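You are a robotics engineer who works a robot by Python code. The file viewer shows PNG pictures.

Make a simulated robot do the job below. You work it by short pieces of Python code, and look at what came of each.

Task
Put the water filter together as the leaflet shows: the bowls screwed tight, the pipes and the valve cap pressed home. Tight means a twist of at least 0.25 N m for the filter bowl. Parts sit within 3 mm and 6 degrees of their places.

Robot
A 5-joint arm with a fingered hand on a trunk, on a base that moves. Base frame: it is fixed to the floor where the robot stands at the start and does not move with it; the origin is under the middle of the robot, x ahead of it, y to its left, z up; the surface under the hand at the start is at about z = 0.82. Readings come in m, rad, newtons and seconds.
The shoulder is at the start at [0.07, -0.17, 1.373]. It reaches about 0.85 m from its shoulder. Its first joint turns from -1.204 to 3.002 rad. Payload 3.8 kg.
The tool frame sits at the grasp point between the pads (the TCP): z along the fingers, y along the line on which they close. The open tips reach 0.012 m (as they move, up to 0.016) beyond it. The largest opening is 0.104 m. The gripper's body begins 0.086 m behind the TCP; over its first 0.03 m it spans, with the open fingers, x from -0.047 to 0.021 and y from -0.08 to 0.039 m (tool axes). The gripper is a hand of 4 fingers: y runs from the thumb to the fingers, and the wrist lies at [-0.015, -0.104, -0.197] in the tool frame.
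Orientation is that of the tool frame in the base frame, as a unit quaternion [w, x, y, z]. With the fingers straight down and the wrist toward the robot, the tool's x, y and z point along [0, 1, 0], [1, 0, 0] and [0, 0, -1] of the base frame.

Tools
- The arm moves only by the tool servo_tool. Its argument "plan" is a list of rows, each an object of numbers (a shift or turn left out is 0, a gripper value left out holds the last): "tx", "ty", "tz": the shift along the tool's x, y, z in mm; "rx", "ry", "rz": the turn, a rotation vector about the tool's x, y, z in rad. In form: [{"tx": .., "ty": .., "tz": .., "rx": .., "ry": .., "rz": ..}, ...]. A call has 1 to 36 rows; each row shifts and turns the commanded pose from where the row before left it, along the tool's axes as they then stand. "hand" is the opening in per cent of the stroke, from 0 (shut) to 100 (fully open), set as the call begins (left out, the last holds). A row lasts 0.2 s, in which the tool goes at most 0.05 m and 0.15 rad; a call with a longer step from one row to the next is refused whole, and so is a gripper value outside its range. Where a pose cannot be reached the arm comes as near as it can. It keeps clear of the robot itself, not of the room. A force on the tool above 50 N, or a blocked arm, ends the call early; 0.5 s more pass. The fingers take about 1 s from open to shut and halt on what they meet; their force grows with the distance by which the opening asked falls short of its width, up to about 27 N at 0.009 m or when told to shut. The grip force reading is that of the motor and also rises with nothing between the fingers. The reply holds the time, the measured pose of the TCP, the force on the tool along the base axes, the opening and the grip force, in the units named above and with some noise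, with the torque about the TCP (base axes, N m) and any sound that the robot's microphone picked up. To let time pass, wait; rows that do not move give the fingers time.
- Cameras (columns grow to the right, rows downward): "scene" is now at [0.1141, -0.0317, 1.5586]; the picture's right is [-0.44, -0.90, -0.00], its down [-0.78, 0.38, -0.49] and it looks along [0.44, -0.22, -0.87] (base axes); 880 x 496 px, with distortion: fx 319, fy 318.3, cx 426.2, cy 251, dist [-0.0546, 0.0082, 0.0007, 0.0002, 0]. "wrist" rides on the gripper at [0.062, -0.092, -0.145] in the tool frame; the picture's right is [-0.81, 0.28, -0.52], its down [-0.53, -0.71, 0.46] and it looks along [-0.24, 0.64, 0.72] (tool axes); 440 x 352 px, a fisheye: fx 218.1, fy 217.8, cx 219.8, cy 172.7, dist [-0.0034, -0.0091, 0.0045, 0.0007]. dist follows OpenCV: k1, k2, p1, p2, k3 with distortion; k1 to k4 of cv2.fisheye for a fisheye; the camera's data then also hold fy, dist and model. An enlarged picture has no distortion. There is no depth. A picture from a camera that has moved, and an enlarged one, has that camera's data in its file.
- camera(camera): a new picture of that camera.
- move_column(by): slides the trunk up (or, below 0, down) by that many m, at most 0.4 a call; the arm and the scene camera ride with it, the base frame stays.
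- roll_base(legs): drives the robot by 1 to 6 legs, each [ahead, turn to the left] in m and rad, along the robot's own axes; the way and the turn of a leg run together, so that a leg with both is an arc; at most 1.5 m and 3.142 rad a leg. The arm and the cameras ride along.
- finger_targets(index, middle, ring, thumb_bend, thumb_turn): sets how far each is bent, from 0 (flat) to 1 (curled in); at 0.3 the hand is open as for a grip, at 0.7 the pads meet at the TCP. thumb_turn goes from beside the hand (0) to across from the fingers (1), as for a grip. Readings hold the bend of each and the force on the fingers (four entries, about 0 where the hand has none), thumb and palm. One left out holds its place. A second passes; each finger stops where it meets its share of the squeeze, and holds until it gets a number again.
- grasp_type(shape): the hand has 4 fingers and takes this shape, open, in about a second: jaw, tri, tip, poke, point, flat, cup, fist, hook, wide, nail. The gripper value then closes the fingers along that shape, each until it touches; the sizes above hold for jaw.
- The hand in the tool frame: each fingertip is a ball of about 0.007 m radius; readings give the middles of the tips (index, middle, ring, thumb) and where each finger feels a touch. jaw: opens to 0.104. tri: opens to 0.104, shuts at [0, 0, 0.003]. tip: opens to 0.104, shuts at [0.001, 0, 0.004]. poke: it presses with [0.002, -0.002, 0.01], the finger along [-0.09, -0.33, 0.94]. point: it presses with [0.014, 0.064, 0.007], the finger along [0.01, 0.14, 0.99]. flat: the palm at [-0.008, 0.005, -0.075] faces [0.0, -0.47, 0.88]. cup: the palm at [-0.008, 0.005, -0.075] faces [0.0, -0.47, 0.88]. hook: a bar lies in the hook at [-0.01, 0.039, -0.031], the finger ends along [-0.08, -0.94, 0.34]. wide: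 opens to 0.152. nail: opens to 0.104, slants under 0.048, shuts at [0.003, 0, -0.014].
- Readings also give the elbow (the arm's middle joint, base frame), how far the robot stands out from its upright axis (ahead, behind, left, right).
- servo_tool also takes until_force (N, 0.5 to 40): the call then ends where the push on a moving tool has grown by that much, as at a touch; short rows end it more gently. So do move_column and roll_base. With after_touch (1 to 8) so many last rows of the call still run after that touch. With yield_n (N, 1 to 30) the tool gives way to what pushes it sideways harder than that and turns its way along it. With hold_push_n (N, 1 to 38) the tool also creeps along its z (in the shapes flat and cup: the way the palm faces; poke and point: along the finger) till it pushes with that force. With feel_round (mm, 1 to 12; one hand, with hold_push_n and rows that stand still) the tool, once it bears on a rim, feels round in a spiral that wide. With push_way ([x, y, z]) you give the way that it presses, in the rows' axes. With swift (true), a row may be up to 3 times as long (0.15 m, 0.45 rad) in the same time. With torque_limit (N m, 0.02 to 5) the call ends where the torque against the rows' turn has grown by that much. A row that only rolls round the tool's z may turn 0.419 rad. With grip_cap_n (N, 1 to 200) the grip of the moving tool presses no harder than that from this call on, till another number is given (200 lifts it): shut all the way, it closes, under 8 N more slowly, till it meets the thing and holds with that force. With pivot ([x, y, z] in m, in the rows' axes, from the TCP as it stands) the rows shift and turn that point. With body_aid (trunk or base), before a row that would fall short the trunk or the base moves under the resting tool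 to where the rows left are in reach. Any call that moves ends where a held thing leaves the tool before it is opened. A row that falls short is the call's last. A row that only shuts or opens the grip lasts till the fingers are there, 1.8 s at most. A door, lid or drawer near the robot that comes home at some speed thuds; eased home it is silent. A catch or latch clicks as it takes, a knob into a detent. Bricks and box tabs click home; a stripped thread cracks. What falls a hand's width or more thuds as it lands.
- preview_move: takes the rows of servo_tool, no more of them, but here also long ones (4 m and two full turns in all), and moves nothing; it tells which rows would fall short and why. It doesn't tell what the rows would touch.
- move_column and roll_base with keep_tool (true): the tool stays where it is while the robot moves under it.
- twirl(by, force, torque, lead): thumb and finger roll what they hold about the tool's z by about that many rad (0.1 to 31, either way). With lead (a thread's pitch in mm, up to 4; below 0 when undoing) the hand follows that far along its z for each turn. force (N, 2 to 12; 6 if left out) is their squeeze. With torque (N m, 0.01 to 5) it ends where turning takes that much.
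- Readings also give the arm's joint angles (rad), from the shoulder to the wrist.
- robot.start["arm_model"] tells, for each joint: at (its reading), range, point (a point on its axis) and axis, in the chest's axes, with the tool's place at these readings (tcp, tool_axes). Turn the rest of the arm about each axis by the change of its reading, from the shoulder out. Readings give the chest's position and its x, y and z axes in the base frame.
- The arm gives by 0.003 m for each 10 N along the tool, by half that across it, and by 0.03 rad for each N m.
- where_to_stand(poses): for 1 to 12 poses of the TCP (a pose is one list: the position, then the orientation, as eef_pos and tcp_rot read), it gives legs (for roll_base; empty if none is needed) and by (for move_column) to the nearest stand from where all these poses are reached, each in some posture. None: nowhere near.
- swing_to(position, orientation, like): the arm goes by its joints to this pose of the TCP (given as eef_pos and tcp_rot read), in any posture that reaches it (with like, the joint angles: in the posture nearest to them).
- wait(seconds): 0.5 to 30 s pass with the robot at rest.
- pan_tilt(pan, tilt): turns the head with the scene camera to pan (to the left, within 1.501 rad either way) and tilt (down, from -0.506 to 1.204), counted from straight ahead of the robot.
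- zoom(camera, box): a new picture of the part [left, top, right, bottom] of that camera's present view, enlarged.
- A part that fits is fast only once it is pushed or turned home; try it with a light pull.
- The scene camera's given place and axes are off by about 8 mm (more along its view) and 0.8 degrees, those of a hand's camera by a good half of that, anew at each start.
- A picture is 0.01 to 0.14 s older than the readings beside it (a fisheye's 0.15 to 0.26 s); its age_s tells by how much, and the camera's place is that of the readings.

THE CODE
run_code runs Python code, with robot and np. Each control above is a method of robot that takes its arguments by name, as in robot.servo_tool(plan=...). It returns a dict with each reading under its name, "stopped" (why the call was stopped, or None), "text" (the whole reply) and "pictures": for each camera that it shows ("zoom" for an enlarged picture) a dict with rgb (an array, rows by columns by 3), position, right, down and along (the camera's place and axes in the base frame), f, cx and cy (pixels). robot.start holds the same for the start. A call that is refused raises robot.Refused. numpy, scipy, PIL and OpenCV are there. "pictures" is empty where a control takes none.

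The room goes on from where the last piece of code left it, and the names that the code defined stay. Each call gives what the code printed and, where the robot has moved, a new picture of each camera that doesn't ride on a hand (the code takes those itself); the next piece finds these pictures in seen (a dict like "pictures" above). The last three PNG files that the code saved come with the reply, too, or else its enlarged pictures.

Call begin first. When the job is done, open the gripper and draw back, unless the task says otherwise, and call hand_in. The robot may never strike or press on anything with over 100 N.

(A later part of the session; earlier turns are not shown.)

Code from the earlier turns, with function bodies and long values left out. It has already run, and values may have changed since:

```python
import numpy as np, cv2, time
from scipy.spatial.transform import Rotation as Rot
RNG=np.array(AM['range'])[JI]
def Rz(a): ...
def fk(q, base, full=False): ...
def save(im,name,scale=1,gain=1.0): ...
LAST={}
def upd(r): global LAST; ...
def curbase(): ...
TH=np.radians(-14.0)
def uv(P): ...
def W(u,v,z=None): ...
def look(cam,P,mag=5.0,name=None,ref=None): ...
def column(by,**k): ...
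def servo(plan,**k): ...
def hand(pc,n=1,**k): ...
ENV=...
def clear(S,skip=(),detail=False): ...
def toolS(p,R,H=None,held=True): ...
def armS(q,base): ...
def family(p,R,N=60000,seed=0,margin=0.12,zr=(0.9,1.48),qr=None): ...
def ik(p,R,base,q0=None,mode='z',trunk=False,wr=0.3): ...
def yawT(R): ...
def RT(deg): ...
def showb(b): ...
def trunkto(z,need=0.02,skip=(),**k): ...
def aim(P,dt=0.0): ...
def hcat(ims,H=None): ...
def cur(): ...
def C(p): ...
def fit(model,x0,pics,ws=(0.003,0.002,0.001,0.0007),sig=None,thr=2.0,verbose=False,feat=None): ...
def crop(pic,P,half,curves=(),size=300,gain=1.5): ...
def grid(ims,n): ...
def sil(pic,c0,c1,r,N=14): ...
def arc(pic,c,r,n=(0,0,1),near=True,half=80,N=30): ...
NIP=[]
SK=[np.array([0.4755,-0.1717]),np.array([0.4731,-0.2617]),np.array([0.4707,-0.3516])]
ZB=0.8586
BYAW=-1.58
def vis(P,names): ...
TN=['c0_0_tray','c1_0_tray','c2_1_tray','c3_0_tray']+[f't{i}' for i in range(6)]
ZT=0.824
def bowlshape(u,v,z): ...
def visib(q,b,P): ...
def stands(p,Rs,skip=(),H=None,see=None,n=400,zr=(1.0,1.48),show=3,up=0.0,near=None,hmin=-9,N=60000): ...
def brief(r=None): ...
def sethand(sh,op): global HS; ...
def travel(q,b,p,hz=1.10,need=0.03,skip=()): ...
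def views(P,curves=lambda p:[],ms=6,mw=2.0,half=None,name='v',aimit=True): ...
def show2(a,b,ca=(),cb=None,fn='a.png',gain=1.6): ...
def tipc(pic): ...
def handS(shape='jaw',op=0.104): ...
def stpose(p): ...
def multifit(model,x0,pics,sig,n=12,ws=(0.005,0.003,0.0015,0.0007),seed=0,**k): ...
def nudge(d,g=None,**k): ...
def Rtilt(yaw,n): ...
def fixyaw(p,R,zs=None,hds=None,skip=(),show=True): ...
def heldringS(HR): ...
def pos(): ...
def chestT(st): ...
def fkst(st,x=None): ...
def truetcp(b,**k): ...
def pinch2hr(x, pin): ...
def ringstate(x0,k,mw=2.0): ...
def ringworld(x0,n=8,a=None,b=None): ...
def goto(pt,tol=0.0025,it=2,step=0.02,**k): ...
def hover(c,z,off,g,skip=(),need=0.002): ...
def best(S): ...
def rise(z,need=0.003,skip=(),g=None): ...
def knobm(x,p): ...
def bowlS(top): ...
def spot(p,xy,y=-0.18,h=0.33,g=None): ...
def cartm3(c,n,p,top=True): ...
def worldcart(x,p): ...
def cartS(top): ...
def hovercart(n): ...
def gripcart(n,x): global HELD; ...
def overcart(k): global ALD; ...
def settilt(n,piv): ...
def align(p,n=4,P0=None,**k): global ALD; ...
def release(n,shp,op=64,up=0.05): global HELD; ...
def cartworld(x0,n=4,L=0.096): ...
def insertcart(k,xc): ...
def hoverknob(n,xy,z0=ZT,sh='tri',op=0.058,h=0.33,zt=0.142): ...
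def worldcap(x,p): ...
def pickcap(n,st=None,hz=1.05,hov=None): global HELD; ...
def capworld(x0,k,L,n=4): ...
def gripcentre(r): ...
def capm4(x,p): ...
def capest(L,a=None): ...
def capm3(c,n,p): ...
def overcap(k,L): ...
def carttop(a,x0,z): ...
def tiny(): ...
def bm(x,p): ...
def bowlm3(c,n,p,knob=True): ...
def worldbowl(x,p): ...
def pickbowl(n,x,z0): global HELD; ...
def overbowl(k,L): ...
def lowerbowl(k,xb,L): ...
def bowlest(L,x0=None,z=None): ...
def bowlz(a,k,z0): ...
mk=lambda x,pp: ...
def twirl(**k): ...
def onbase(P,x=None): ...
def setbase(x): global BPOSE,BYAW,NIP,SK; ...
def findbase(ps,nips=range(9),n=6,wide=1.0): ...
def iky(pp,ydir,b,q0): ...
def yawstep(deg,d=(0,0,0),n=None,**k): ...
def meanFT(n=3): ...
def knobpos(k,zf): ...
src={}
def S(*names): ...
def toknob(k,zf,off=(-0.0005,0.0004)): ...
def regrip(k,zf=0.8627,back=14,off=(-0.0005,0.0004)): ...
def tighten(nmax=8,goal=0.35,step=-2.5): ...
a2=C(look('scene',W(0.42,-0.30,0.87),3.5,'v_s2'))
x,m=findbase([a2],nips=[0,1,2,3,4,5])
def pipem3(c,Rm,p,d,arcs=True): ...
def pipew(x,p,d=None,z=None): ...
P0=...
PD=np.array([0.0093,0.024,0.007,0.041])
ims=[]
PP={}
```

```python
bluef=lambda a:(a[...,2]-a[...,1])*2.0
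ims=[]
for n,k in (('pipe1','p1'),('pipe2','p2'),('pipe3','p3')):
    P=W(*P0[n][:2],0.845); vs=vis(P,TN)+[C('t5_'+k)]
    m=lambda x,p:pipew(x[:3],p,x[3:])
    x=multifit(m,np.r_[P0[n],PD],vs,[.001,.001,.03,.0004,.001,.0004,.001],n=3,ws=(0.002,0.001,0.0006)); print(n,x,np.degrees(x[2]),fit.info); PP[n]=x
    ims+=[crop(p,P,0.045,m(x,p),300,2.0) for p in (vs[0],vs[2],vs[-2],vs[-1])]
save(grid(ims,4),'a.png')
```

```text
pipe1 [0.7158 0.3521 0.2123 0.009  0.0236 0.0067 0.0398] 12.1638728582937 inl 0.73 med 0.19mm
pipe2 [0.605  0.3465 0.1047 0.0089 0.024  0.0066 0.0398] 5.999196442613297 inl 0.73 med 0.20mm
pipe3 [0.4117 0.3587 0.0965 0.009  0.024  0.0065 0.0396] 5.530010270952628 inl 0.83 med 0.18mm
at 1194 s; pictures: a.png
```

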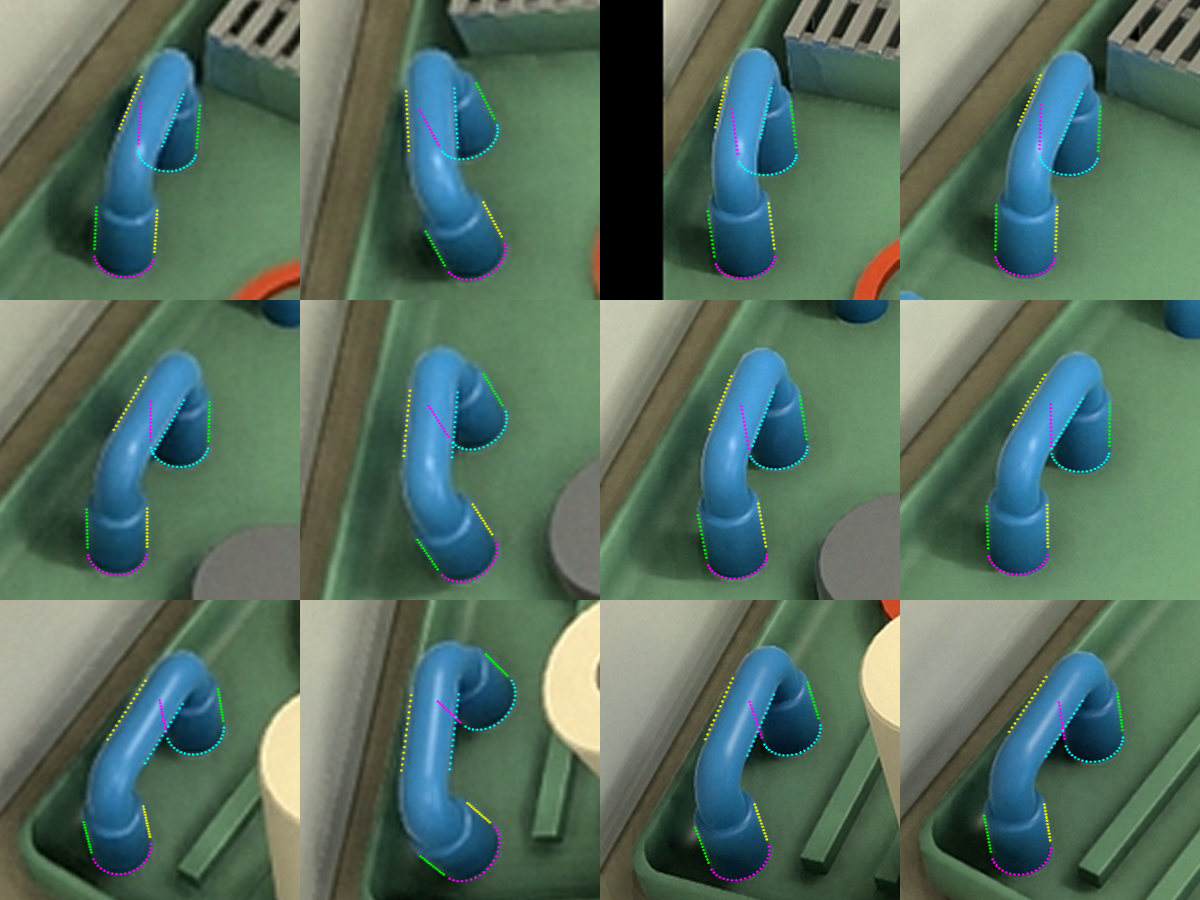

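```python
PD=np.array([0.009,0.024,0.0065,0.0398])
PIPE={n:PP[n][:3].copy() for n in PP}
def Rlean(yawdeg,al,roll=0):
    """tool y toward yaw, z leaning toward yaw by al deg"""
    return RT(yawdeg)@Rot.from_rotvec([-np.radians(al),0,0]).as_matrix()@Rot.from_rotvec([0,np.radians(roll),0]).as_matrix()
R=Rlean(90,30); print('z',uv(R[:,2]),'y',uv(R[:,1]),'x',uv(R[:,0]))
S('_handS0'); print(np.round(handS('tri',0.026),3)[[0,3,6,9,12,13,16,19,22]])
for n in PIPE:
    x=PIPE[n]; bar=W(x[0],x[1],ZT+0.0398)
    for al in (0,10,20,30,40,50):
        R=Rlean(90+np.degrees(x[2]),al); p=bar-R@[0,0,0.0035]
        print(n,al,clear(toolS(p,R,handS('tri',0.026),held=False),(n,),3))
for k in (1,3,5):
    c=(NIP[k]+NIP[k+1])/2; bar=W(*c,ZB+0.0398)
    for al in (0,10,20,30,40,50):
        R=Rlean(BYAW,al); p=bar-R@[0,0,0.0035]
        print(k,al,clear(toolS(p,R,handS('tri',0.026),held=False),(),3))
tiny()
```

```text
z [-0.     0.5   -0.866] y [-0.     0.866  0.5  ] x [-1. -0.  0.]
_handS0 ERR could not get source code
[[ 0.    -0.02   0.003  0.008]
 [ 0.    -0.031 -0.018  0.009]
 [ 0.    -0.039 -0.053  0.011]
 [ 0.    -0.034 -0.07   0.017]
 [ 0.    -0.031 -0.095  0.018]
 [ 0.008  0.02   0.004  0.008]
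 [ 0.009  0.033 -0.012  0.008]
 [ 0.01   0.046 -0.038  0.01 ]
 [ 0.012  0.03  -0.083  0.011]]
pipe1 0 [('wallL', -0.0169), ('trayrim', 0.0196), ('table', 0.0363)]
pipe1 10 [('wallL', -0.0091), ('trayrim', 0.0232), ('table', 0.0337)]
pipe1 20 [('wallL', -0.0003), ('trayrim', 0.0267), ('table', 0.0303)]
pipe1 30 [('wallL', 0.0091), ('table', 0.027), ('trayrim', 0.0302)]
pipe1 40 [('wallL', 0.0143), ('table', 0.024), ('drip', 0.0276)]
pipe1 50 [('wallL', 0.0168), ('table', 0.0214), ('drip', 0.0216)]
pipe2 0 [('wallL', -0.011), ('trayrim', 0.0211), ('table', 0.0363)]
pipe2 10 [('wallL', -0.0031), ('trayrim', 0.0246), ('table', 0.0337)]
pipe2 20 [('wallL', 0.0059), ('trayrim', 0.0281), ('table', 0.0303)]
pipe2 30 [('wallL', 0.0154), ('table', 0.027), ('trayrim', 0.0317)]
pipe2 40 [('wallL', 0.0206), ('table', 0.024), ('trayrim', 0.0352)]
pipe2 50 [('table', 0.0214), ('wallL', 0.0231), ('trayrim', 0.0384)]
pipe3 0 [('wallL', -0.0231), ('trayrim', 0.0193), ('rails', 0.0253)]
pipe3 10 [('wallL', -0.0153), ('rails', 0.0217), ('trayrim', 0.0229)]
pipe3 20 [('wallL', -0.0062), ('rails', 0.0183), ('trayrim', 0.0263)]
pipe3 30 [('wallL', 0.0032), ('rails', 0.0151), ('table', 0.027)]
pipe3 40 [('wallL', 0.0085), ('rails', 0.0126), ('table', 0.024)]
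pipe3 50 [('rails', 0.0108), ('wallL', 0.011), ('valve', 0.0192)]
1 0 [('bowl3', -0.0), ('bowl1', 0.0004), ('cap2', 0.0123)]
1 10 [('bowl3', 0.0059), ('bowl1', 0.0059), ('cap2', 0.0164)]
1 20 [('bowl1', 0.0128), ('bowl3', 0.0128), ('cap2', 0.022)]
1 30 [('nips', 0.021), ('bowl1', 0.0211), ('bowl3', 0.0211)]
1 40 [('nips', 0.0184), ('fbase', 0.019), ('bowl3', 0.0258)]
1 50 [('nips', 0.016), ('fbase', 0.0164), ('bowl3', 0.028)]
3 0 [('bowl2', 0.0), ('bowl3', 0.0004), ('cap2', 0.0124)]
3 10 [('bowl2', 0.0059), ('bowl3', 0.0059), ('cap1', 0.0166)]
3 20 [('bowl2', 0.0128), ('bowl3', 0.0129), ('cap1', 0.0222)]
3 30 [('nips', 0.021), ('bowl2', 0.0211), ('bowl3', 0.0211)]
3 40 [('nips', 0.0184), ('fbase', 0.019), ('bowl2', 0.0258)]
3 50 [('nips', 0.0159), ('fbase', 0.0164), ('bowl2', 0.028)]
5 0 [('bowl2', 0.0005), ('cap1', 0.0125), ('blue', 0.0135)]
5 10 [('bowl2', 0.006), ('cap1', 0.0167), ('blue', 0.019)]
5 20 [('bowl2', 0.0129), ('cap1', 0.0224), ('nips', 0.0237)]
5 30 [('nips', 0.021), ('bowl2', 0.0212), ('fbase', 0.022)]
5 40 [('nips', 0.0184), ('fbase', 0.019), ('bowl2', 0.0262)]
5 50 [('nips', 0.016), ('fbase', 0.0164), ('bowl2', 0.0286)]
at 1194 s; pictures: a.png
```

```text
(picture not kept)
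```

```python
AL=35
H=handS('tri',0.026)
def pickpose(n,al=AL):
    x=PIPE[n]; bar=W(x[0],x[1],ZT+0.0398); R=Rlean(90+np.degrees(x[2]),al); return bar-R@[0,0,0.0035],R
def placepose(k,al=AL,dz=0):
    c=(NIP[k]+NIP[k+1])/2; bar=W(*c,ZB+0.0398+dz); R=Rlean(BYAW,al); return bar-R@[0,0,0.0035],R
ST={}
for n in PIPE:
    p,R=pickpose(n); print(n); ST[n]=stands(p,[R],skip=(n,),H=H,see=p,zr=(0.95,1.40),show=3,N=100000)
for k in (1,3,5):
    p,R=placepose(k); print(k); ST[k]=stands(p,[R],H=H,see=p-[0,0,0.03],zr=(0.95,1.40),show=3)
tiny()
```

```text
pipe1
yaw 102 ('wallL', 0.0117) sc 3.00 [-0.35  1.44  0.6   1.2   1.36] u 0.014 v -0.024 hd 88.9 z 1.098 ('drip', 0.0827) vis 0.076
yaw 102 ('wallL', 0.0117) sc 3.00 [-0.35  1.46  0.68  1.16  1.37] u 0.015 v -0.013 hd 86.3 z 1.090 ('drip', 0.0827) vis 0.081
yaw 102 ('wallL', 0.0117) sc 2.98 [-0.32  1.6   0.5   1.31  1.52] u -0.007 v -0.016 hd 87.6 z 0.995 ('spout', 0.0762) vis 0.092
pipe2
yaw 96 ('wallL', 0.018) sc 3.24 [-0.31  1.61  0.79  0.86  1.58] u -0.083 v -0.143 hd 91.1 z 1.011 ('bowl1', 0.0559) vis 0.101
yaw 96 ('wallL', 0.018) sc 3.24 [-0.31  1.67  0.68  1.    1.63] u -0.107 v -0.106 hd 89.2 z 0.969 ('spout', 0.0728) vis 0.105
yaw 96 ('wallL', 0.018) sc 3.24 [-0.31  1.68  0.65  0.97  1.66] u -0.092 v -0.152 hd 93.4 z 0.964 ('spout', 0.0714) vis 0.102
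pipe3
yaw 96 ('wallL', 0.0059) sc 3.24 [-0.37  1.68  0.87  0.37  1.8 ] u -0.065 v -0.419 hd 115.5 z 0.996 ('bowl1', 0.0546) vis 0.048
yaw 96 ('wallL', 0.0059) sc 3.24 [-0.32  1.68  1.09  0.45  1.69] u -0.170 v -0.260 hd 97.1 z 1.000 ('valve', 0.0622) vis 0.080
yaw 96 ('wallL', 0.0059) sc 3.24 [-0.38  1.65  0.59  0.55  1.81] u -0.076 v -0.440 hd 121.4 z 0.985 ('valve', 0.0622) vis 0.049
1
yaw -2 ('nips', 0.0197) sc 2.69 [-0.6   1.6   1.06 -0.44  2.09] u -0.525 v -0.098 hd 56.5 z 1.138 ('fbase', 0.1625) vis 0.003
yaw -2 ('nips', 0.0197) sc 2.67 [-0.45  1.42  0.76 -0.31  1.93] u -0.557 v -0.147 hd 67.7 z 1.168 ('fbase', 0.1625) vis 0.002
yaw -2 ('nips', 0.0197) sc 2.67 [-0.32  1.5   2.11 -0.99  1.65] u -0.273 v -0.018 hd 25.2 z 1.107 ('fbase', 0.1625) vis 0.002
3
yaw -2 ('nips', 0.0197) sc 2.79 [-0.34  1.69  2.06 -0.68  1.76] u -0.221 v 0.024 hd 9.3 z 1.075 ('fbase', 0.165) vis 0.019
yaw -2 ('nips', 0.0197) sc 2.69 [-0.6   1.6   1.06 -0.44  2.09] u -0.528 v -0.188 hd 56.5 z 1.138 ('fbase', 0.165) vis 0.003
yaw -2 ('nips', 0.0197) sc 2.67 [-0.45  1.42  0.76 -0.31  1.93] u -0.560 v -0.237 hd 67.7 z 1.168 ('fbase', 0.165) vis 0.002
5
yaw -2 ('nips', 0.0197) sc 2.92 [-0.34  1.69  2.06 -0.68  1.76] u -0.225 v -0.066 hd 9.3 z 1.075 ('fbase', 0.1676) vis 0.019
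yaw -2 ('nips', 0.0197) sc 2.81 [-0.36  1.64  1.58 -0.37  1.77] u -0.341 v -0.028 hd 20.1 z 1.091 ('fbase', 0.1676) vis 0.011
yaw -2 ('nips', 0.0197) sc 2.79 [-0.38  1.67  1.32 -0.15  1.82] u -0.370 v 0.021 hd 22.0 z 1.074 ('fbase', 0.1676) vis 0.018
at 1194 s; pictures: a.png
```

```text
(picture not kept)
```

```python
print(RNG.round(2)); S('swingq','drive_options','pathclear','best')
def famlist(p,R,skip=(),H=None,see=None,bins=np.arange(0.0,1.8,0.2),zr=(0.95,1.42),N=150000):
    F=family(p,R,zr=zr,N=N); out=[]
    for a,b_ in zip(bins[:-1],bins[1:]):
        G=F[(F[:,1]>=a)&(F[:,1]<b_)][:150]; L=[]
        for x in G:
            q,b=x[:5],x[5:]; ac=clear(armS(q,b)[0],skip,1)[0]; U=uv(b[:2]); jm=min((q-RNG[:,0]).min(),(RNG[:,1]-q).min(),q[2]-0.3)
            v=visib(q,b,see) if see is not None else 0
            L.append((min(ac[1],0.08)*20+min(jm,0.4)*2+min(0.04-U[1],0.07)*6+min(0.015-U[0],0.07)*6+np.clip(v,-0.03,0.04)*15,q,b,ac,v))
        if L:
            L.sort(key=lambda x:-x[0]); sc,q,b,ac,v=L[0]; print(len(out),'sc %.2f'%sc,q.round(2),showb(b),ac,'vis %.3f'%v); out.append(L[0])
    return out
for n in PIPE:
    p,R=pickpose(n); print(n); ST[n]=famlist(p,R,(n,),H,p)
tiny()
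```

```text
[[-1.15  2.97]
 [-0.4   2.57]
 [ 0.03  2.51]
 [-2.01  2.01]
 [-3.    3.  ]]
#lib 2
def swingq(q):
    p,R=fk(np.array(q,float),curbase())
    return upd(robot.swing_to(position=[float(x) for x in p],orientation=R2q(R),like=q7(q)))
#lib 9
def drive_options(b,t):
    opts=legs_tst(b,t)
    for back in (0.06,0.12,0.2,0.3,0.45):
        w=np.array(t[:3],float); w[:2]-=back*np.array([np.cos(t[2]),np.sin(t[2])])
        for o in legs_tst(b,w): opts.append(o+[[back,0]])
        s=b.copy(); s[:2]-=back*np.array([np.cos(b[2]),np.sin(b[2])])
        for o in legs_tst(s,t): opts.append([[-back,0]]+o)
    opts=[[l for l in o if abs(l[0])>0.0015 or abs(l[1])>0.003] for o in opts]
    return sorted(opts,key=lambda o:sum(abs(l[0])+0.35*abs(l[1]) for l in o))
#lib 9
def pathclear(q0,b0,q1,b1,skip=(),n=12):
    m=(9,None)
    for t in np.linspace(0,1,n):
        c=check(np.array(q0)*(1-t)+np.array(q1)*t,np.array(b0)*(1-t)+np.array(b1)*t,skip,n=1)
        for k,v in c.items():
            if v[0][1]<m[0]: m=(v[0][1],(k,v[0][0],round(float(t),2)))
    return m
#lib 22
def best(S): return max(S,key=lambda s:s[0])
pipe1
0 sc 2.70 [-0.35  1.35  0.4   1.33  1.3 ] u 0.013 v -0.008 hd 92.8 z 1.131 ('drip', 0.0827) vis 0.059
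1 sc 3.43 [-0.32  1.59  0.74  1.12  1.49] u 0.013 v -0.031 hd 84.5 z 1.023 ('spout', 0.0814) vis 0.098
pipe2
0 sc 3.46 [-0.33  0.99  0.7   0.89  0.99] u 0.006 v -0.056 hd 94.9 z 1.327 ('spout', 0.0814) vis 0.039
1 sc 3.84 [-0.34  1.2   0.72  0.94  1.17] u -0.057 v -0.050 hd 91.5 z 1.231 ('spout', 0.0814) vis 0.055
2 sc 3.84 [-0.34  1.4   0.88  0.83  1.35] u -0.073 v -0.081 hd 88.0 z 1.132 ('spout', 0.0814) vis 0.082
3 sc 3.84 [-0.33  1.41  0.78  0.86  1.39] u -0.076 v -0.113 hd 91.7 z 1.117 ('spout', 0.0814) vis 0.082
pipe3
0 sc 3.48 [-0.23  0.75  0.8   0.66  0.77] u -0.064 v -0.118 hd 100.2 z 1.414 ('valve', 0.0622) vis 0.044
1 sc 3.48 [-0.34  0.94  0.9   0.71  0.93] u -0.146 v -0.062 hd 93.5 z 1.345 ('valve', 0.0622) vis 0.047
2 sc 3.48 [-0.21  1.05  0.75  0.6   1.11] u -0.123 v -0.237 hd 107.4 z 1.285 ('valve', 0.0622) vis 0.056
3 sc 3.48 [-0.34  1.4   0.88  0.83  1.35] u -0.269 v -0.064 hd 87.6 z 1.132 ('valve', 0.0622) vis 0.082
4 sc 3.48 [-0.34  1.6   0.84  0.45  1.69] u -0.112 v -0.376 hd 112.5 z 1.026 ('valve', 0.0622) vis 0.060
at 1194 s; pictures: a.png
```

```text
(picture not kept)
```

```python
n='pipe2'; sc,q,b,_,_=ST[n][1]
p,R=pickpose(n); g=R.T@[0,0,1.]
sethand('tri',0.028)
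pre=p-R[:,2]*0.035
qp,e=ik(pre,R,b,q); print(qp,e,yawT(fk(qp,b)[1]))
travel(qp,b,pre,hz=1.11,need=0.025); brief()
aim(p); tiny()
```

```text
[-0.3781  1.2538  0.6391  1.1179  1.1907] 8.232955649616403e-14 102.1132445542254
stop: None | uvz [0.6083 0.3259 1.1103] zT [-0.124  0.562 -0.818] yaw 102.0 F [0.1, -1.4, -0.9] T [-0.02, -0.01, 0.02] op 0.029 g 0.1 ff [0.0, 0.0, 0.0, 0.1, 0.0] q [-0.38  1.26  0.65  1.11  1.2 ] u -0.057 v -0.050 hd 91.4 z 1.445
at 1212 s; pictures: scene, a.png
```

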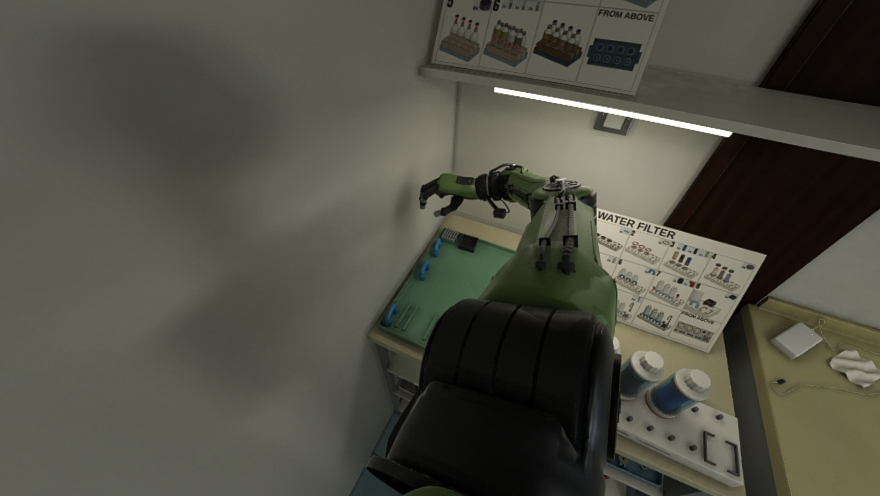

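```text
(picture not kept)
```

```python
sethand('tri',0.031)
w=W(np.cos(PIPE[n][2]+np.pi/2),np.sin(PIPE[n][2]+np.pi/2),0)
pa=p-w*0.003
goto(np.r_[pa[:2],cur()[0][2]-(curbase()[3]-b[3]-(cur()[0][2]-p[2]))*0 ],g=g,tol=0.0015); brief()
q1,b1=fixyaw(p,R,zs=b[3],skip=(n,)); print(q,showb(b))
trunkto(curbase()[3]-0.15,need=0.01); brief(); tiny()
```

```text
stop: None | uvz [0.604  0.3421 1.1115] zT [-0.112  0.565 -0.818] yaw 101.0 F [-0.6, 0.0, -0.3] T [0.04, 0.0, 0.04] op 0.0321 g 0.1 ff [0.0, 0.1, 0.1, 0.0, 0.0] q [-0.37  1.26  0.7   1.04  1.2 ] u -0.057 v -0.050 hd 91.4 z 1.445
fixyaw [-0.35  1.2   0.72  0.94  1.17] u -0.057 v -0.050 hd 91.3 z 1.231 err 0.0000 {'hand': [('wallL', 0.0164), ('table', 0.024)], 'arm': [('spout', 0.0814), ('table', 0.0913)], 'body': [('table', 0.0948)]}
[-0.3449  1.1961  0.7154  0.9365  1.1706] u -0.057 v -0.050 hd 91.5 z 1.231
stop: None | uvz [0.605  0.3416 0.9615] zT [-0.11   0.565 -0.817] yaw 101.0 F [-0.7, -0.1, 0.3] T [-0.03, 0.01, 0.05] op 0.0321 g 0.1 ff [0.0, 0.1, 0.0, 0.1, 0.0] q [-0.37  1.26  0.7   1.04  1.2 ] u -0.056 v -0.049 hd 91.4 z 1.297
at 1217 s; pictures: scene, a.png
```

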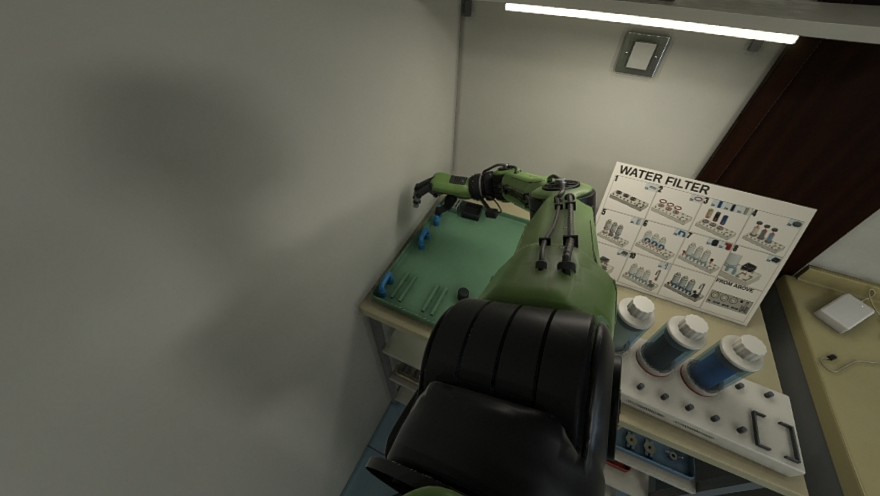

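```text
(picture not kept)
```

```python
goto(np.r_[pa[:2],p[2]+curbase()[3]-b1[3]],g=g,tol=0.0015); brief()
trunkto(b1[3]+0.035,need=0.005); brief(); aim(p)
def barpt(x): return W(x[0],x[1],ZT+0.0398)
a,bw=views(p+[0,0,0.005],ms=6,mw=2.2)
xw=multifit(lambda x,pp:pipew(x,pp),PIPE[n],[bw],[.001,.001,.03],n=4,ws=(0.003,0.0015,0.0007)); print('wrist',(xw-PIPE[n])*[1e3,1e3,57.3],fit.info)
xs=multifit(lambda x,pp:pipew(x,pp),PIPE[n],[a],[.001,.001,.03],n=4,ws=(0.002,0.001,0.0006)); print('scene',(xs-PIPE[n])*[1e3,1e3,57.3],fit.info)
show2(a,bw,pipew(xs,a)+tipc(a),pipew(xw,bw)+tipc(bw))
```

```text
stop: None | uvz [0.6051 0.3415 0.9322] zT [-0.068  0.573 -0.817] yaw 96.8 F [-0.4, -0.1, -0.1] T [0.01, 0.01, 0.01] op 0.0321 g 0.0 ff [0.0, 0.0, 0.1, 0.0, 0.0] q [-0.35  1.2   0.71  0.96  1.17] u -0.056 v -0.049 hd 91.4 z 1.297
stop: None | uvz [0.6064 0.3411 0.9012] zT [-0.066  0.573 -0.817] yaw 96.8 F [-0.5, -0.4, -0.1] T [0.03, 0.01, 0.0] op 0.0321 g 0.1 ff [0.1, 0.0, 0.1, 0.0, 0.0] q [-0.35  1.2   0.71  0.96  1.17] u -0.057 v -0.049 hd 91.4 z 1.264
wrist [0.6261 2.7424 0.2164] inl 0.89 med 0.14mm
scene [-0.3477 -0.3633  0.2984] inl 0.86 med 0.13mm
at 1222 s; pictures: scene, a.png
```

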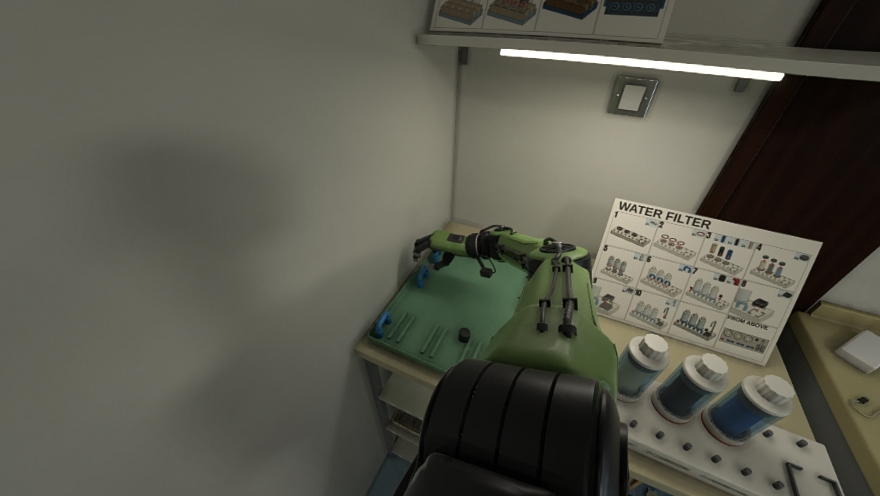

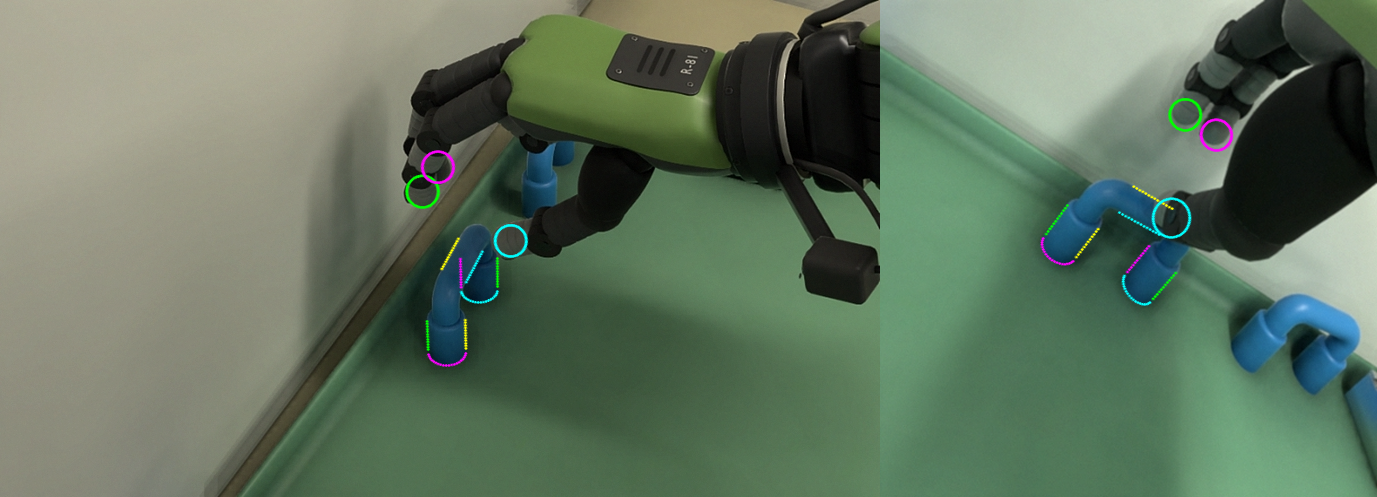

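```python
column(p[2]-cur()[0][2],until_force=2.5); brief()
d=uv(p-cur()[0]); print(d); nudge(d); brief()
a,bw=views(p,ms=6,mw=2.2,aimit=False)
xw=multifit(lambda x,pp:pipew(x,pp),PIPE[n],[bw],[.001,.001,.03],n=4,ws=(0.003,0.0015,0.0007)); print('wrist',(xw-PIPE[n])*[1e3,1e3,57.3],fit.info)
xs=multifit(lambda x,pp:pipew(x,pp),PIPE[n],[a],[.001,.001,.03],n=4,ws=(0.002,0.001,0.0006)); print('scene',(xs-PIPE[n])*[1e3,1e3,57.3],fit.info)
save(hcat([crop(a,p,0.055,pipew(xs,a)+tipc(a),500,2.2),crop(bw,p,0.055,pipew(xw,bw)+tipc(bw),500,2.0)]),'a.png')
P,Rc=cur(); print('bar in tool (scene)',Rc.T@(barpt(xs)-P),'(wrist)',Rc.T@(barpt(xw)-P)); print(np.array(LAST['finger tips']) if 'finger tips' in LAST else list(LAST))
```

```text
stop: None | uvz [0.6051 0.3402 0.8677] zT [-0.066  0.573 -0.817] yaw 96.8 F [0.3, 0.2, 0.1] T [-0.01, 0.02, -0.01] op 0.0321 g 0.0 ff [0.0, 0.1, 0.0, 0.0, 0.1] q [-0.35  1.2   0.71  0.96  1.17] u -0.058 v -0.049 hd 91.4 z 1.232
[ 0.0002  0.0042 -0.001 ]
stop: None | uvz [0.6062 0.3469 0.8658] zT [-0.062  0.572 -0.818] yaw 96.0 F [-0.7, -0.2, 0.1] T [-0.01, -0.01, 0.0] op 0.0321 g 0.1 ff [0.0, 0.0, 0.0, 0.0, 0.1] q [-0.34  1.2   0.72  0.93  1.18] u -0.056 v -0.050 hd 91.4 z 1.230
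wrist [2.2426 2.7911 0.1184] inl 0.67 med 0.20mm
scene [ 0.0667 -0.2632  0.3747] inl 0.79 med 0.14mm
bar in tool (scene) [ 0.0011 -0.0016  0.0013] (wrist) [-0.0013  0.0007  0.0029]
['stopped', 'text', 'time_s', 'eef_pos', 'tcp_rot', 'ft_force', 'torque', 'opening', 'gripper_force', 'shape', 'bend', 'finger forces', 'fingertips', 'joint angles', 'elbow', "joints allow a turn about the tool's z of", 'trunk travel left (down, up)', 'robot x, y, heading', 'stands out', 'chest position', 'chest axes', 'head pan, tilt', 'pictures']
at 1225 s; pictures: scene, a.png
```

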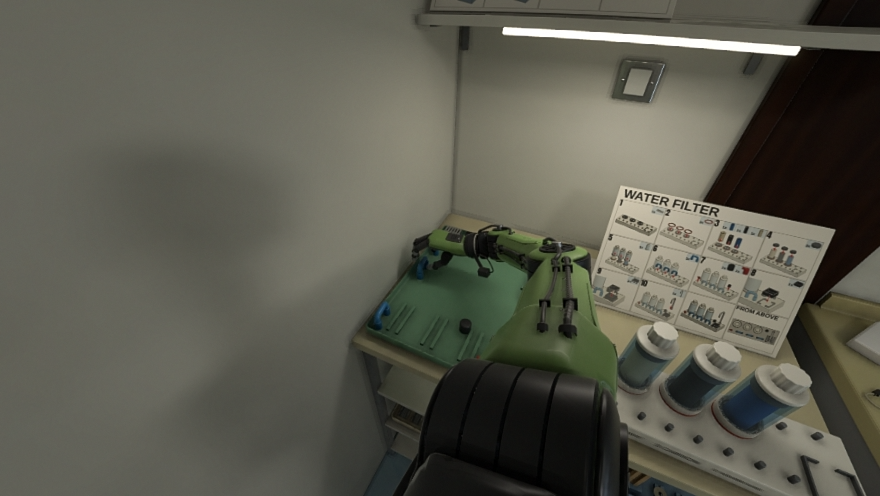

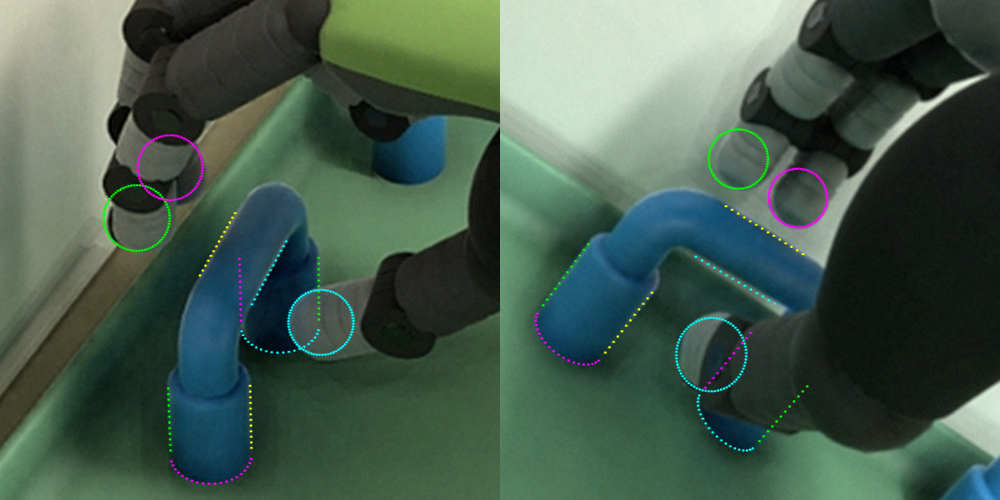

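```python
servo([{}]*6,hand=0,grip_cap_n=6); brief()
servo([{}]*4,hand=0,grip_cap_n=20); brief(); print(LAST['fingertips'])
a,bw=views(p,ms=6,mw=2.2,aimit=False)
def heldpipe(x,pp,R0):
    P,Rr=stpose(pp); Rm=Rr@R0@Rot.from_rotvec(x[3:]).as_matrix(); return pipem3(P+Rr@x[:3]-Rm[:,2]*0.0398,Rm,pp,PD)
RP0=cur()[1].T@Rz(TH+PIPE[n][2]); x0=np.r_[0,0,0.003,0,0,0]
xh=multifit(lambda x,pp:heldpipe(x,pp,RP0),x0,[a,bw],[.001,.001,.001,.03,.02,.02],n=5,ws=(0.002,0.001,0.0006)); print(xh,fit.info)
save(hcat([crop(a,p,0.055,heldpipe(xh,a,RP0)+tipc(a),500,2.2),crop(bw,p,0.055,heldpipe(xh,bw,RP0)+tipc(bw),500,2.0)]),'a.png')
```

```text
stop: None | uvz [0.6059 0.3467 0.8659] zT [-0.061  0.572 -0.818] yaw 96.1 F [-0.01, -0.08, 0.51] T [0.02, 0.01, 0.0] op 0.0066 g 6.1 ff [2.1, 3.8, 0.0, 0.0, 5.6] q [-0.34  1.2   0.72  0.94  1.17] u -0.057 v -0.050 hd 91.4 z 1.230
    touch [[0.0091, 0.0029, 0.0004], [-0.008, 0.0021, 0.0018], None, [0.0, -0.008, 0.0013]]
stop: None | uvz [0.606  0.3467 0.8658] zT [-0.061  0.572 -0.818] yaw 96.1 F [-0.12, 0.09, 0.26] T [-0.03, -0.06, -0.02] op 0.0057 g 19.8 ff [8.9, 7.8, 0.1, 0.1, 16.3] q [-0.34  1.2   0.72  0.93  1.17] u -0.056 v -0.050 hd 91.4 z 1.230
    touch [[0.0077, 0.0047, -0.0003], [-0.0115, 0.002, 0.0008], None, [-0.0004, -0.0086, -0.0013]]
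[[0.0078, 0.007, 0.0029], [-0.0108, 0.0048, 0.0033], [-0.025, -0.0039, -0.0651], [0.0012, -0.0119, 0.0021]]
[-0.0009 -0.0015 -0.0014  0.06    0.0355 -0.0142] inl 0.51 med 0.16mm
at 1228 s; pictures: scene, a.png
```

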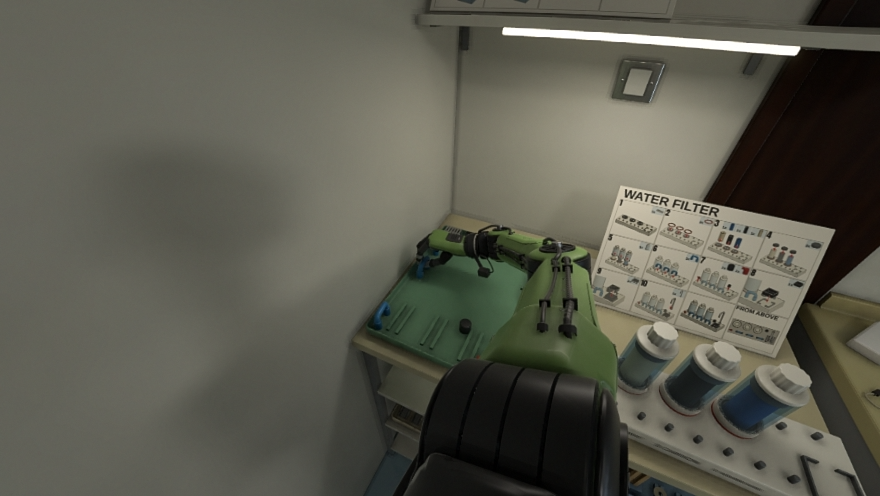

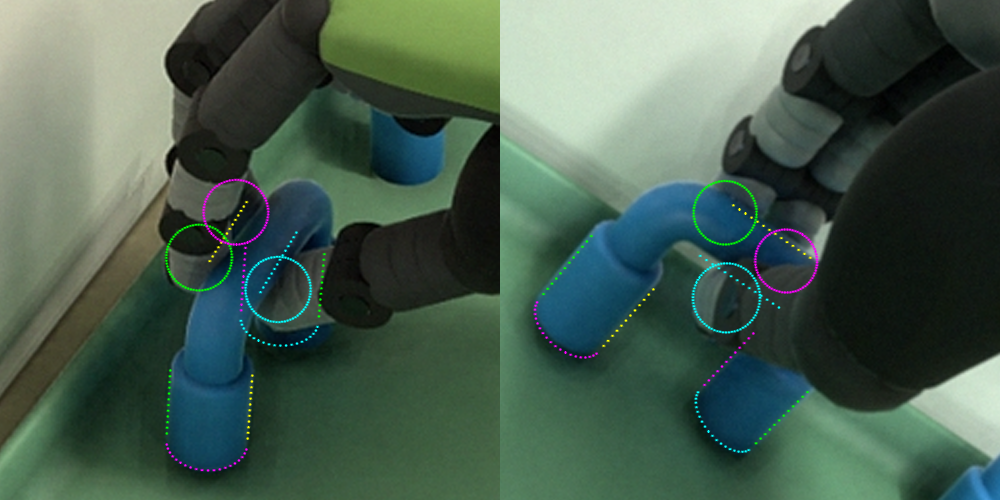

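```python
def pipeS(xh,R0):
    Rm=R0@Rot.from_rotvec(xh[3:]).as_matrix(); e,nn=Rm[:,0],Rm[:,2]; c=xh[:3]
    return np.array([(*(c+s*0.0225*e-nn*h),0.009) for s in (1,-1) for h in (0.005,0.018,0.031)]+[(*(c+s*0.01*e),0.007) for s in (-1,0,1)])
del ENV[n]; HS=handS('tri',0.010); HELD=pipeS(xh,RP0)
column(0.04); brief()
def pipeest(x0,R0,sig=(.0015,.0015,.0015,.05,.04,.04),n=8,pics=None):
    P=cur()[0]
    if pics is None: a,bw=views(P-[0,0,0.015],ms=6,mw=2.4); pics=[a,bw]
    m=lambda x,pp:heldpipe(x,pp,R0)
    xh=multifit(m,x0,pics,sig,n=n,ws=(0.003,0.0015,0.0007)); print('in hand',xh[:3]*1000,np.degrees(xh[3:]),fit.info)
    return xh,hcat([crop(pp,P-[0,0,0.015],0.05,m(xh,pp),500,2.0) for pp in pics]),pics
xh,im,pics=pipeest(xh,RP0); save(im,'a.png')
for pp in pics: pipeest(xh,RP0,pics=[pp],n=3)
```

```text
stop: None | uvz [0.6081 0.3444 0.9057] zT [-0.061  0.572 -0.818] yaw 96.1 F [-0.1, 0.3, 0.0] T [-0.04, -0.02, 0.0] op 0.0038 g 20.1 ff [0.0, 0.0, 0.0, 0.1, 0.2] q [-0.34  1.2   0.72  0.93  1.17] u -0.057 v -0.050 hd 91.4 z 1.272
in hand [-6.3292 -3.2972 -3.5366] [11.005   8.9866  5.6034] inl 0.25 med 0.25mm
in hand [-3.3415 -4.3487 -1.7819] [9.4615 3.2896 7.3653] inl 0.34 med 0.22mm
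in hand [-6.1302 -4.7506 -4.2073] [14.9608  6.947   2.7228] inl 0.22 med 0.21mm
at 1231 s; pictures: scene, a.png
```

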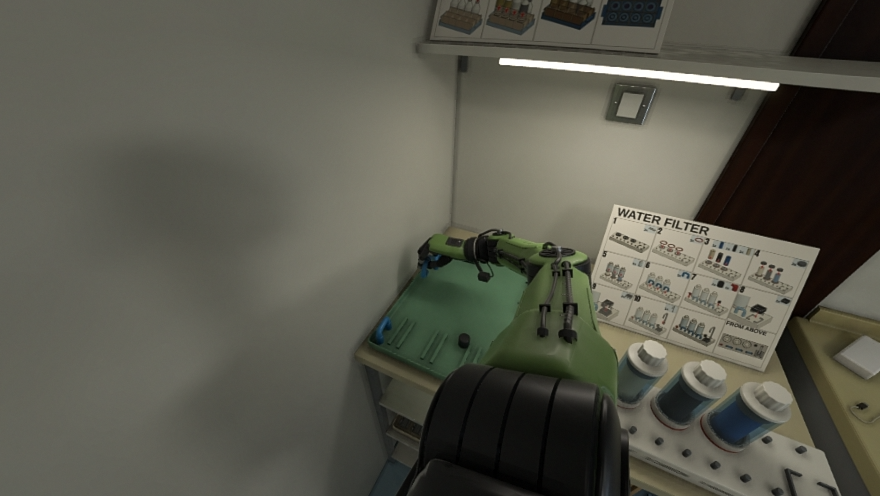

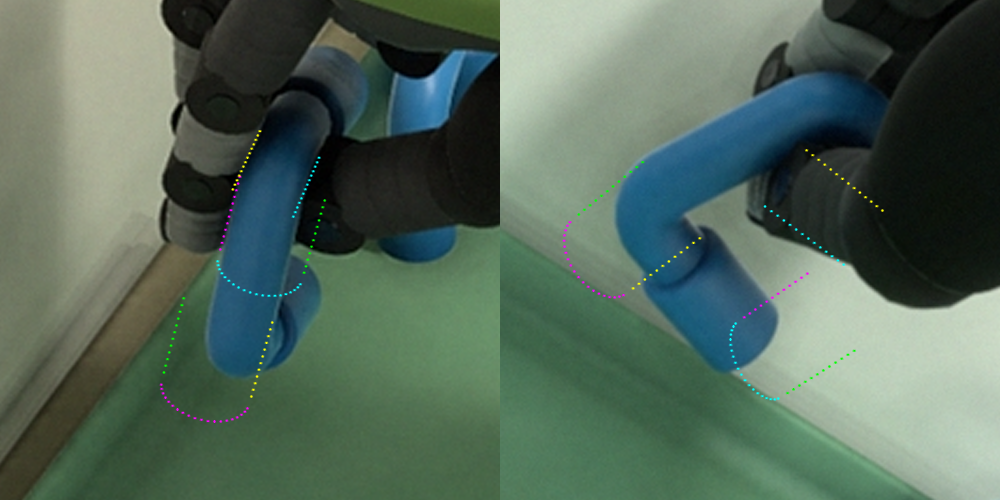

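```python
upd(robot.wait(seconds=0.5)); brief(); print(LAST['fingertips'],LAST['bend'])
P=cur()[0]; a,bw=views(P+[0,0,0.0],ms=6,mw=2.0,aimit=False)
save(hcat([crop(a,P,0.075,tipc(a),640,2.4),crop(bw,P,0.075,tipc(bw),640,2.2)]),'a.png')
```

```text
stop: None | uvz [0.6064 0.345  0.9074] zT [-0.061  0.572 -0.818] yaw 96.1 F [-0.34, -0.05, -0.48] T [0.01, 0.01, -0.03] op 0.0 g 19.9 ff [2.0, 0.2, 0.0, 0.0, 1.7] q [-0.34  1.2   0.72  0.93  1.17] u -0.057 v -0.050 hd 91.4 z 1.272
    touch [[0.0098, 0.008, -0.0199], None, None, [0.0043, -0.0043, -0.0184]]
[[0.011, 0.0027, 0.003], [-0.0094, -0.0004, 0.0023], [-0.025, -0.0063, -0.0635], [0.0008, -0.0004, 0.0012]] [0.71, 0.72, 1.0, 0.73, 1.0]
at 1231 s; pictures: scene, a.png
```

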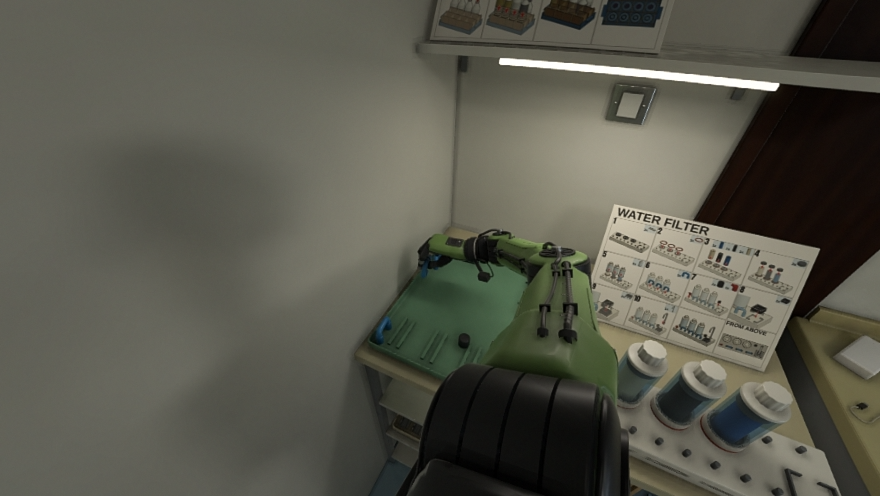

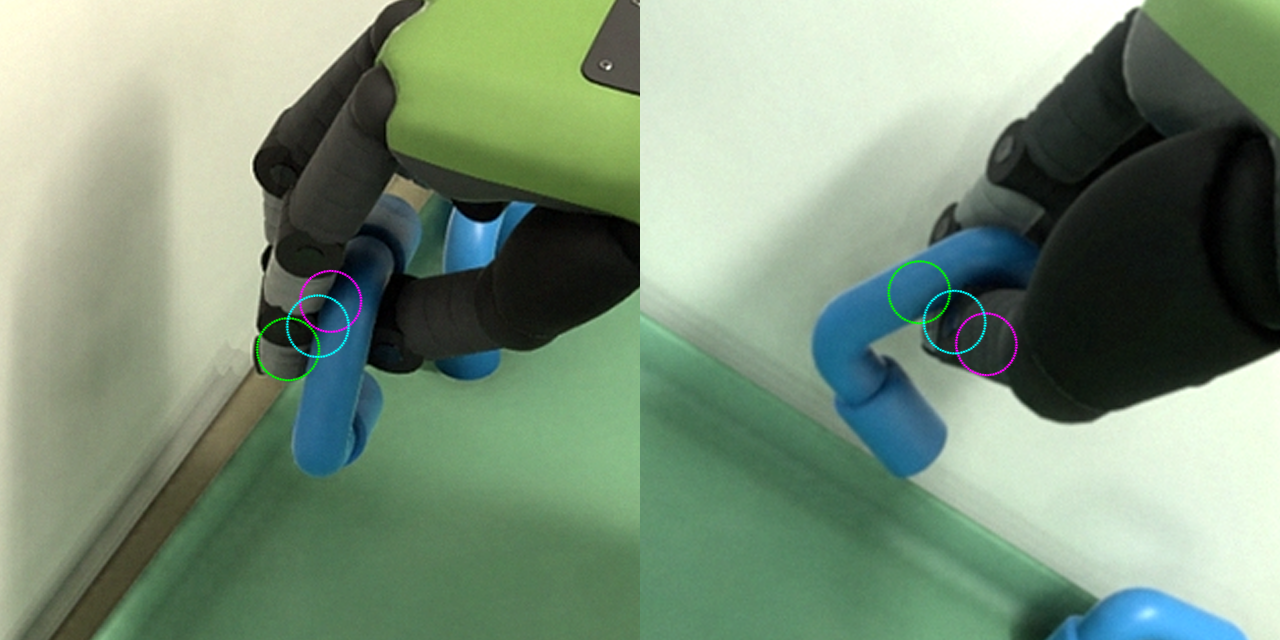

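```python
def pipefull(c,Rm,p):
    """outline of sleeves, legs and bar"""
    o=pipem3(c,Rm,p,PD); e,nn=Rm[:,0],Rm[:,2]
    return o
def heldpipe2(x,pp,R0):
    P,Rr=stpose(pp); Rm=Rr@R0@Rot.from_rotvec(x[3:]).as_matrix(); c=P+Rr@x[:3]-Rm[:,2]*0.0398; e,nn=Rm[:,0],Rm[:,2]; f=c-0.0225*e
    o=sil(pp,f+nn*0.002,f+nn*0.022,0.009,12)+sil(pp,c+nn*0.0398-e*0.012,c+nn*0.0398+e*0.012,0.0065,16)
    if pp['cam']=='wrist': o+=[arc(pp,f,0.009,nn,True,80,20),arc(pp,f+nn*0.024,0.009,nn,True,70,20)]
    else: o+=sil(pp,f+0.045*e+nn*0.002,f+0.045*e+nn*0.022,0.009,8)
    return o
best_=None
for th in (-1.0,-1.2,-1.4):
    rv=np.array([0.0,th,0]); Rm=RP0@Rot.from_rotvec(rv).as_matrix(); c=np.array([0.007,0.002,-0.019])-Rm@[0.018,0,-0.004]
    m=lambda x,pp:heldpipe2(x,pp,RP0)
    xh=multifit(m,np.r_[c,rv],[a,bw],[.002,.002,.002,.1,.1,.1],n=14,ws=(0.005,0.003,0.0015,0.0007)); s=float(fit.info.split()[1]); print(xh,fit.info)
    if best_ is None or s>best_[0]: best_=(s,xh)
xh=best_[1]
save(hcat([crop(a,P,0.075,m(xh,a),640,2.4),crop(bw,P,0.075,m(xh,bw),640,2.2)]),'a.png')
P,Rr=cur(); Rm=Rr@RP0@Rot.from_rotvec(xh[3:]).as_matrix(); c=P+Rr@xh[:3]-Rm[:,2]*0.0398
print('e',uv(Rm[:,0]),'w',uv(Rm[:,1]),'n',uv(Rm[:,2]),'feet',uv(c-0.0225*Rm[:,0]),uv(c+0.0225*Rm[:,0]),'tcp',uv(P))
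```

```text
[ 0.0176 -0.0068 -0.0086  0.1919 -1.1701  0.0086] inl 0.59 med 0.19mm
[ 0.0175 -0.0067 -0.0086  0.192  -1.168   0.0088] inl 0.61 med 0.20mm
[ 0.0176 -0.0068 -0.0086  0.1916 -1.1701  0.0101] inl 0.61 med 0.20mm
Traceback (most recent call last):
  File "code166", line 20, in <module>
    print('e',uv(Rm[:,0]),'w',uv(Rm[:,1]),'n',uv(Rm[:,2]),'feet',uv(c-0.0225*Rm[:,0]),uv(c+0.0225*Rm[:,0]),'tcp',uv(P))
              ~~^^^^^^^^^
TypeError: 'numpy.ndarray' object is not callable
at 1231 s; pictures: a.png
```

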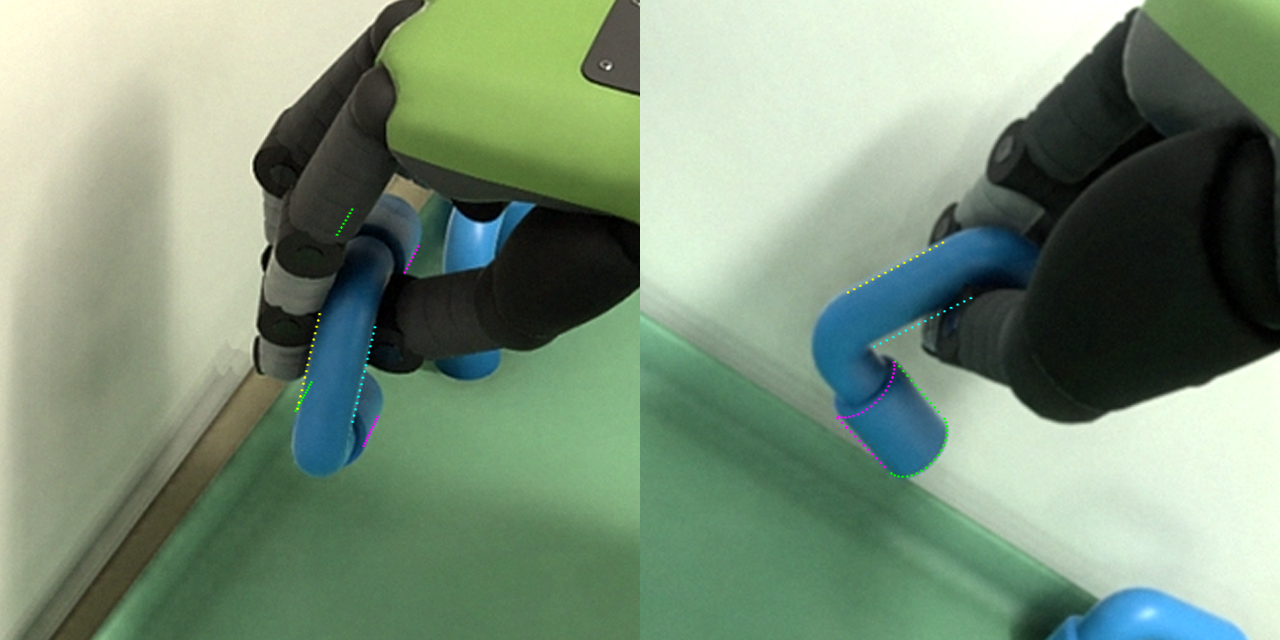

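```python
print('rv' in src, [k for k in ('th','c','m','s','P','Rr','Rm','w','g','n','p','a','b','e','d','H','R','x','q','L','S','out','names','done','ok','im','ims','pics','pre','bar','sc') if k in src])
import subprocess
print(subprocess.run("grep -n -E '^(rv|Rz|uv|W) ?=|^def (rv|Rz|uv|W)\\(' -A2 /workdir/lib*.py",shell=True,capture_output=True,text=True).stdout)
tiny()
```

```text
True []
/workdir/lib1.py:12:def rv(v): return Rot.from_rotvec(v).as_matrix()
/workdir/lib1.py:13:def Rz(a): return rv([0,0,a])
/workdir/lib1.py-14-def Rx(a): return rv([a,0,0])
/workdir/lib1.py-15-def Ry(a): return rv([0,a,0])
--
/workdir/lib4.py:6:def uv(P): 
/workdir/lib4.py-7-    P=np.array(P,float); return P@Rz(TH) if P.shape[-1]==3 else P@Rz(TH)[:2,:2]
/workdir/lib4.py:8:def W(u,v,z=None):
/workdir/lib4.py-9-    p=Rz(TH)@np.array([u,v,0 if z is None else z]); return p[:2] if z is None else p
at 1231 s; pictures: a.png
```

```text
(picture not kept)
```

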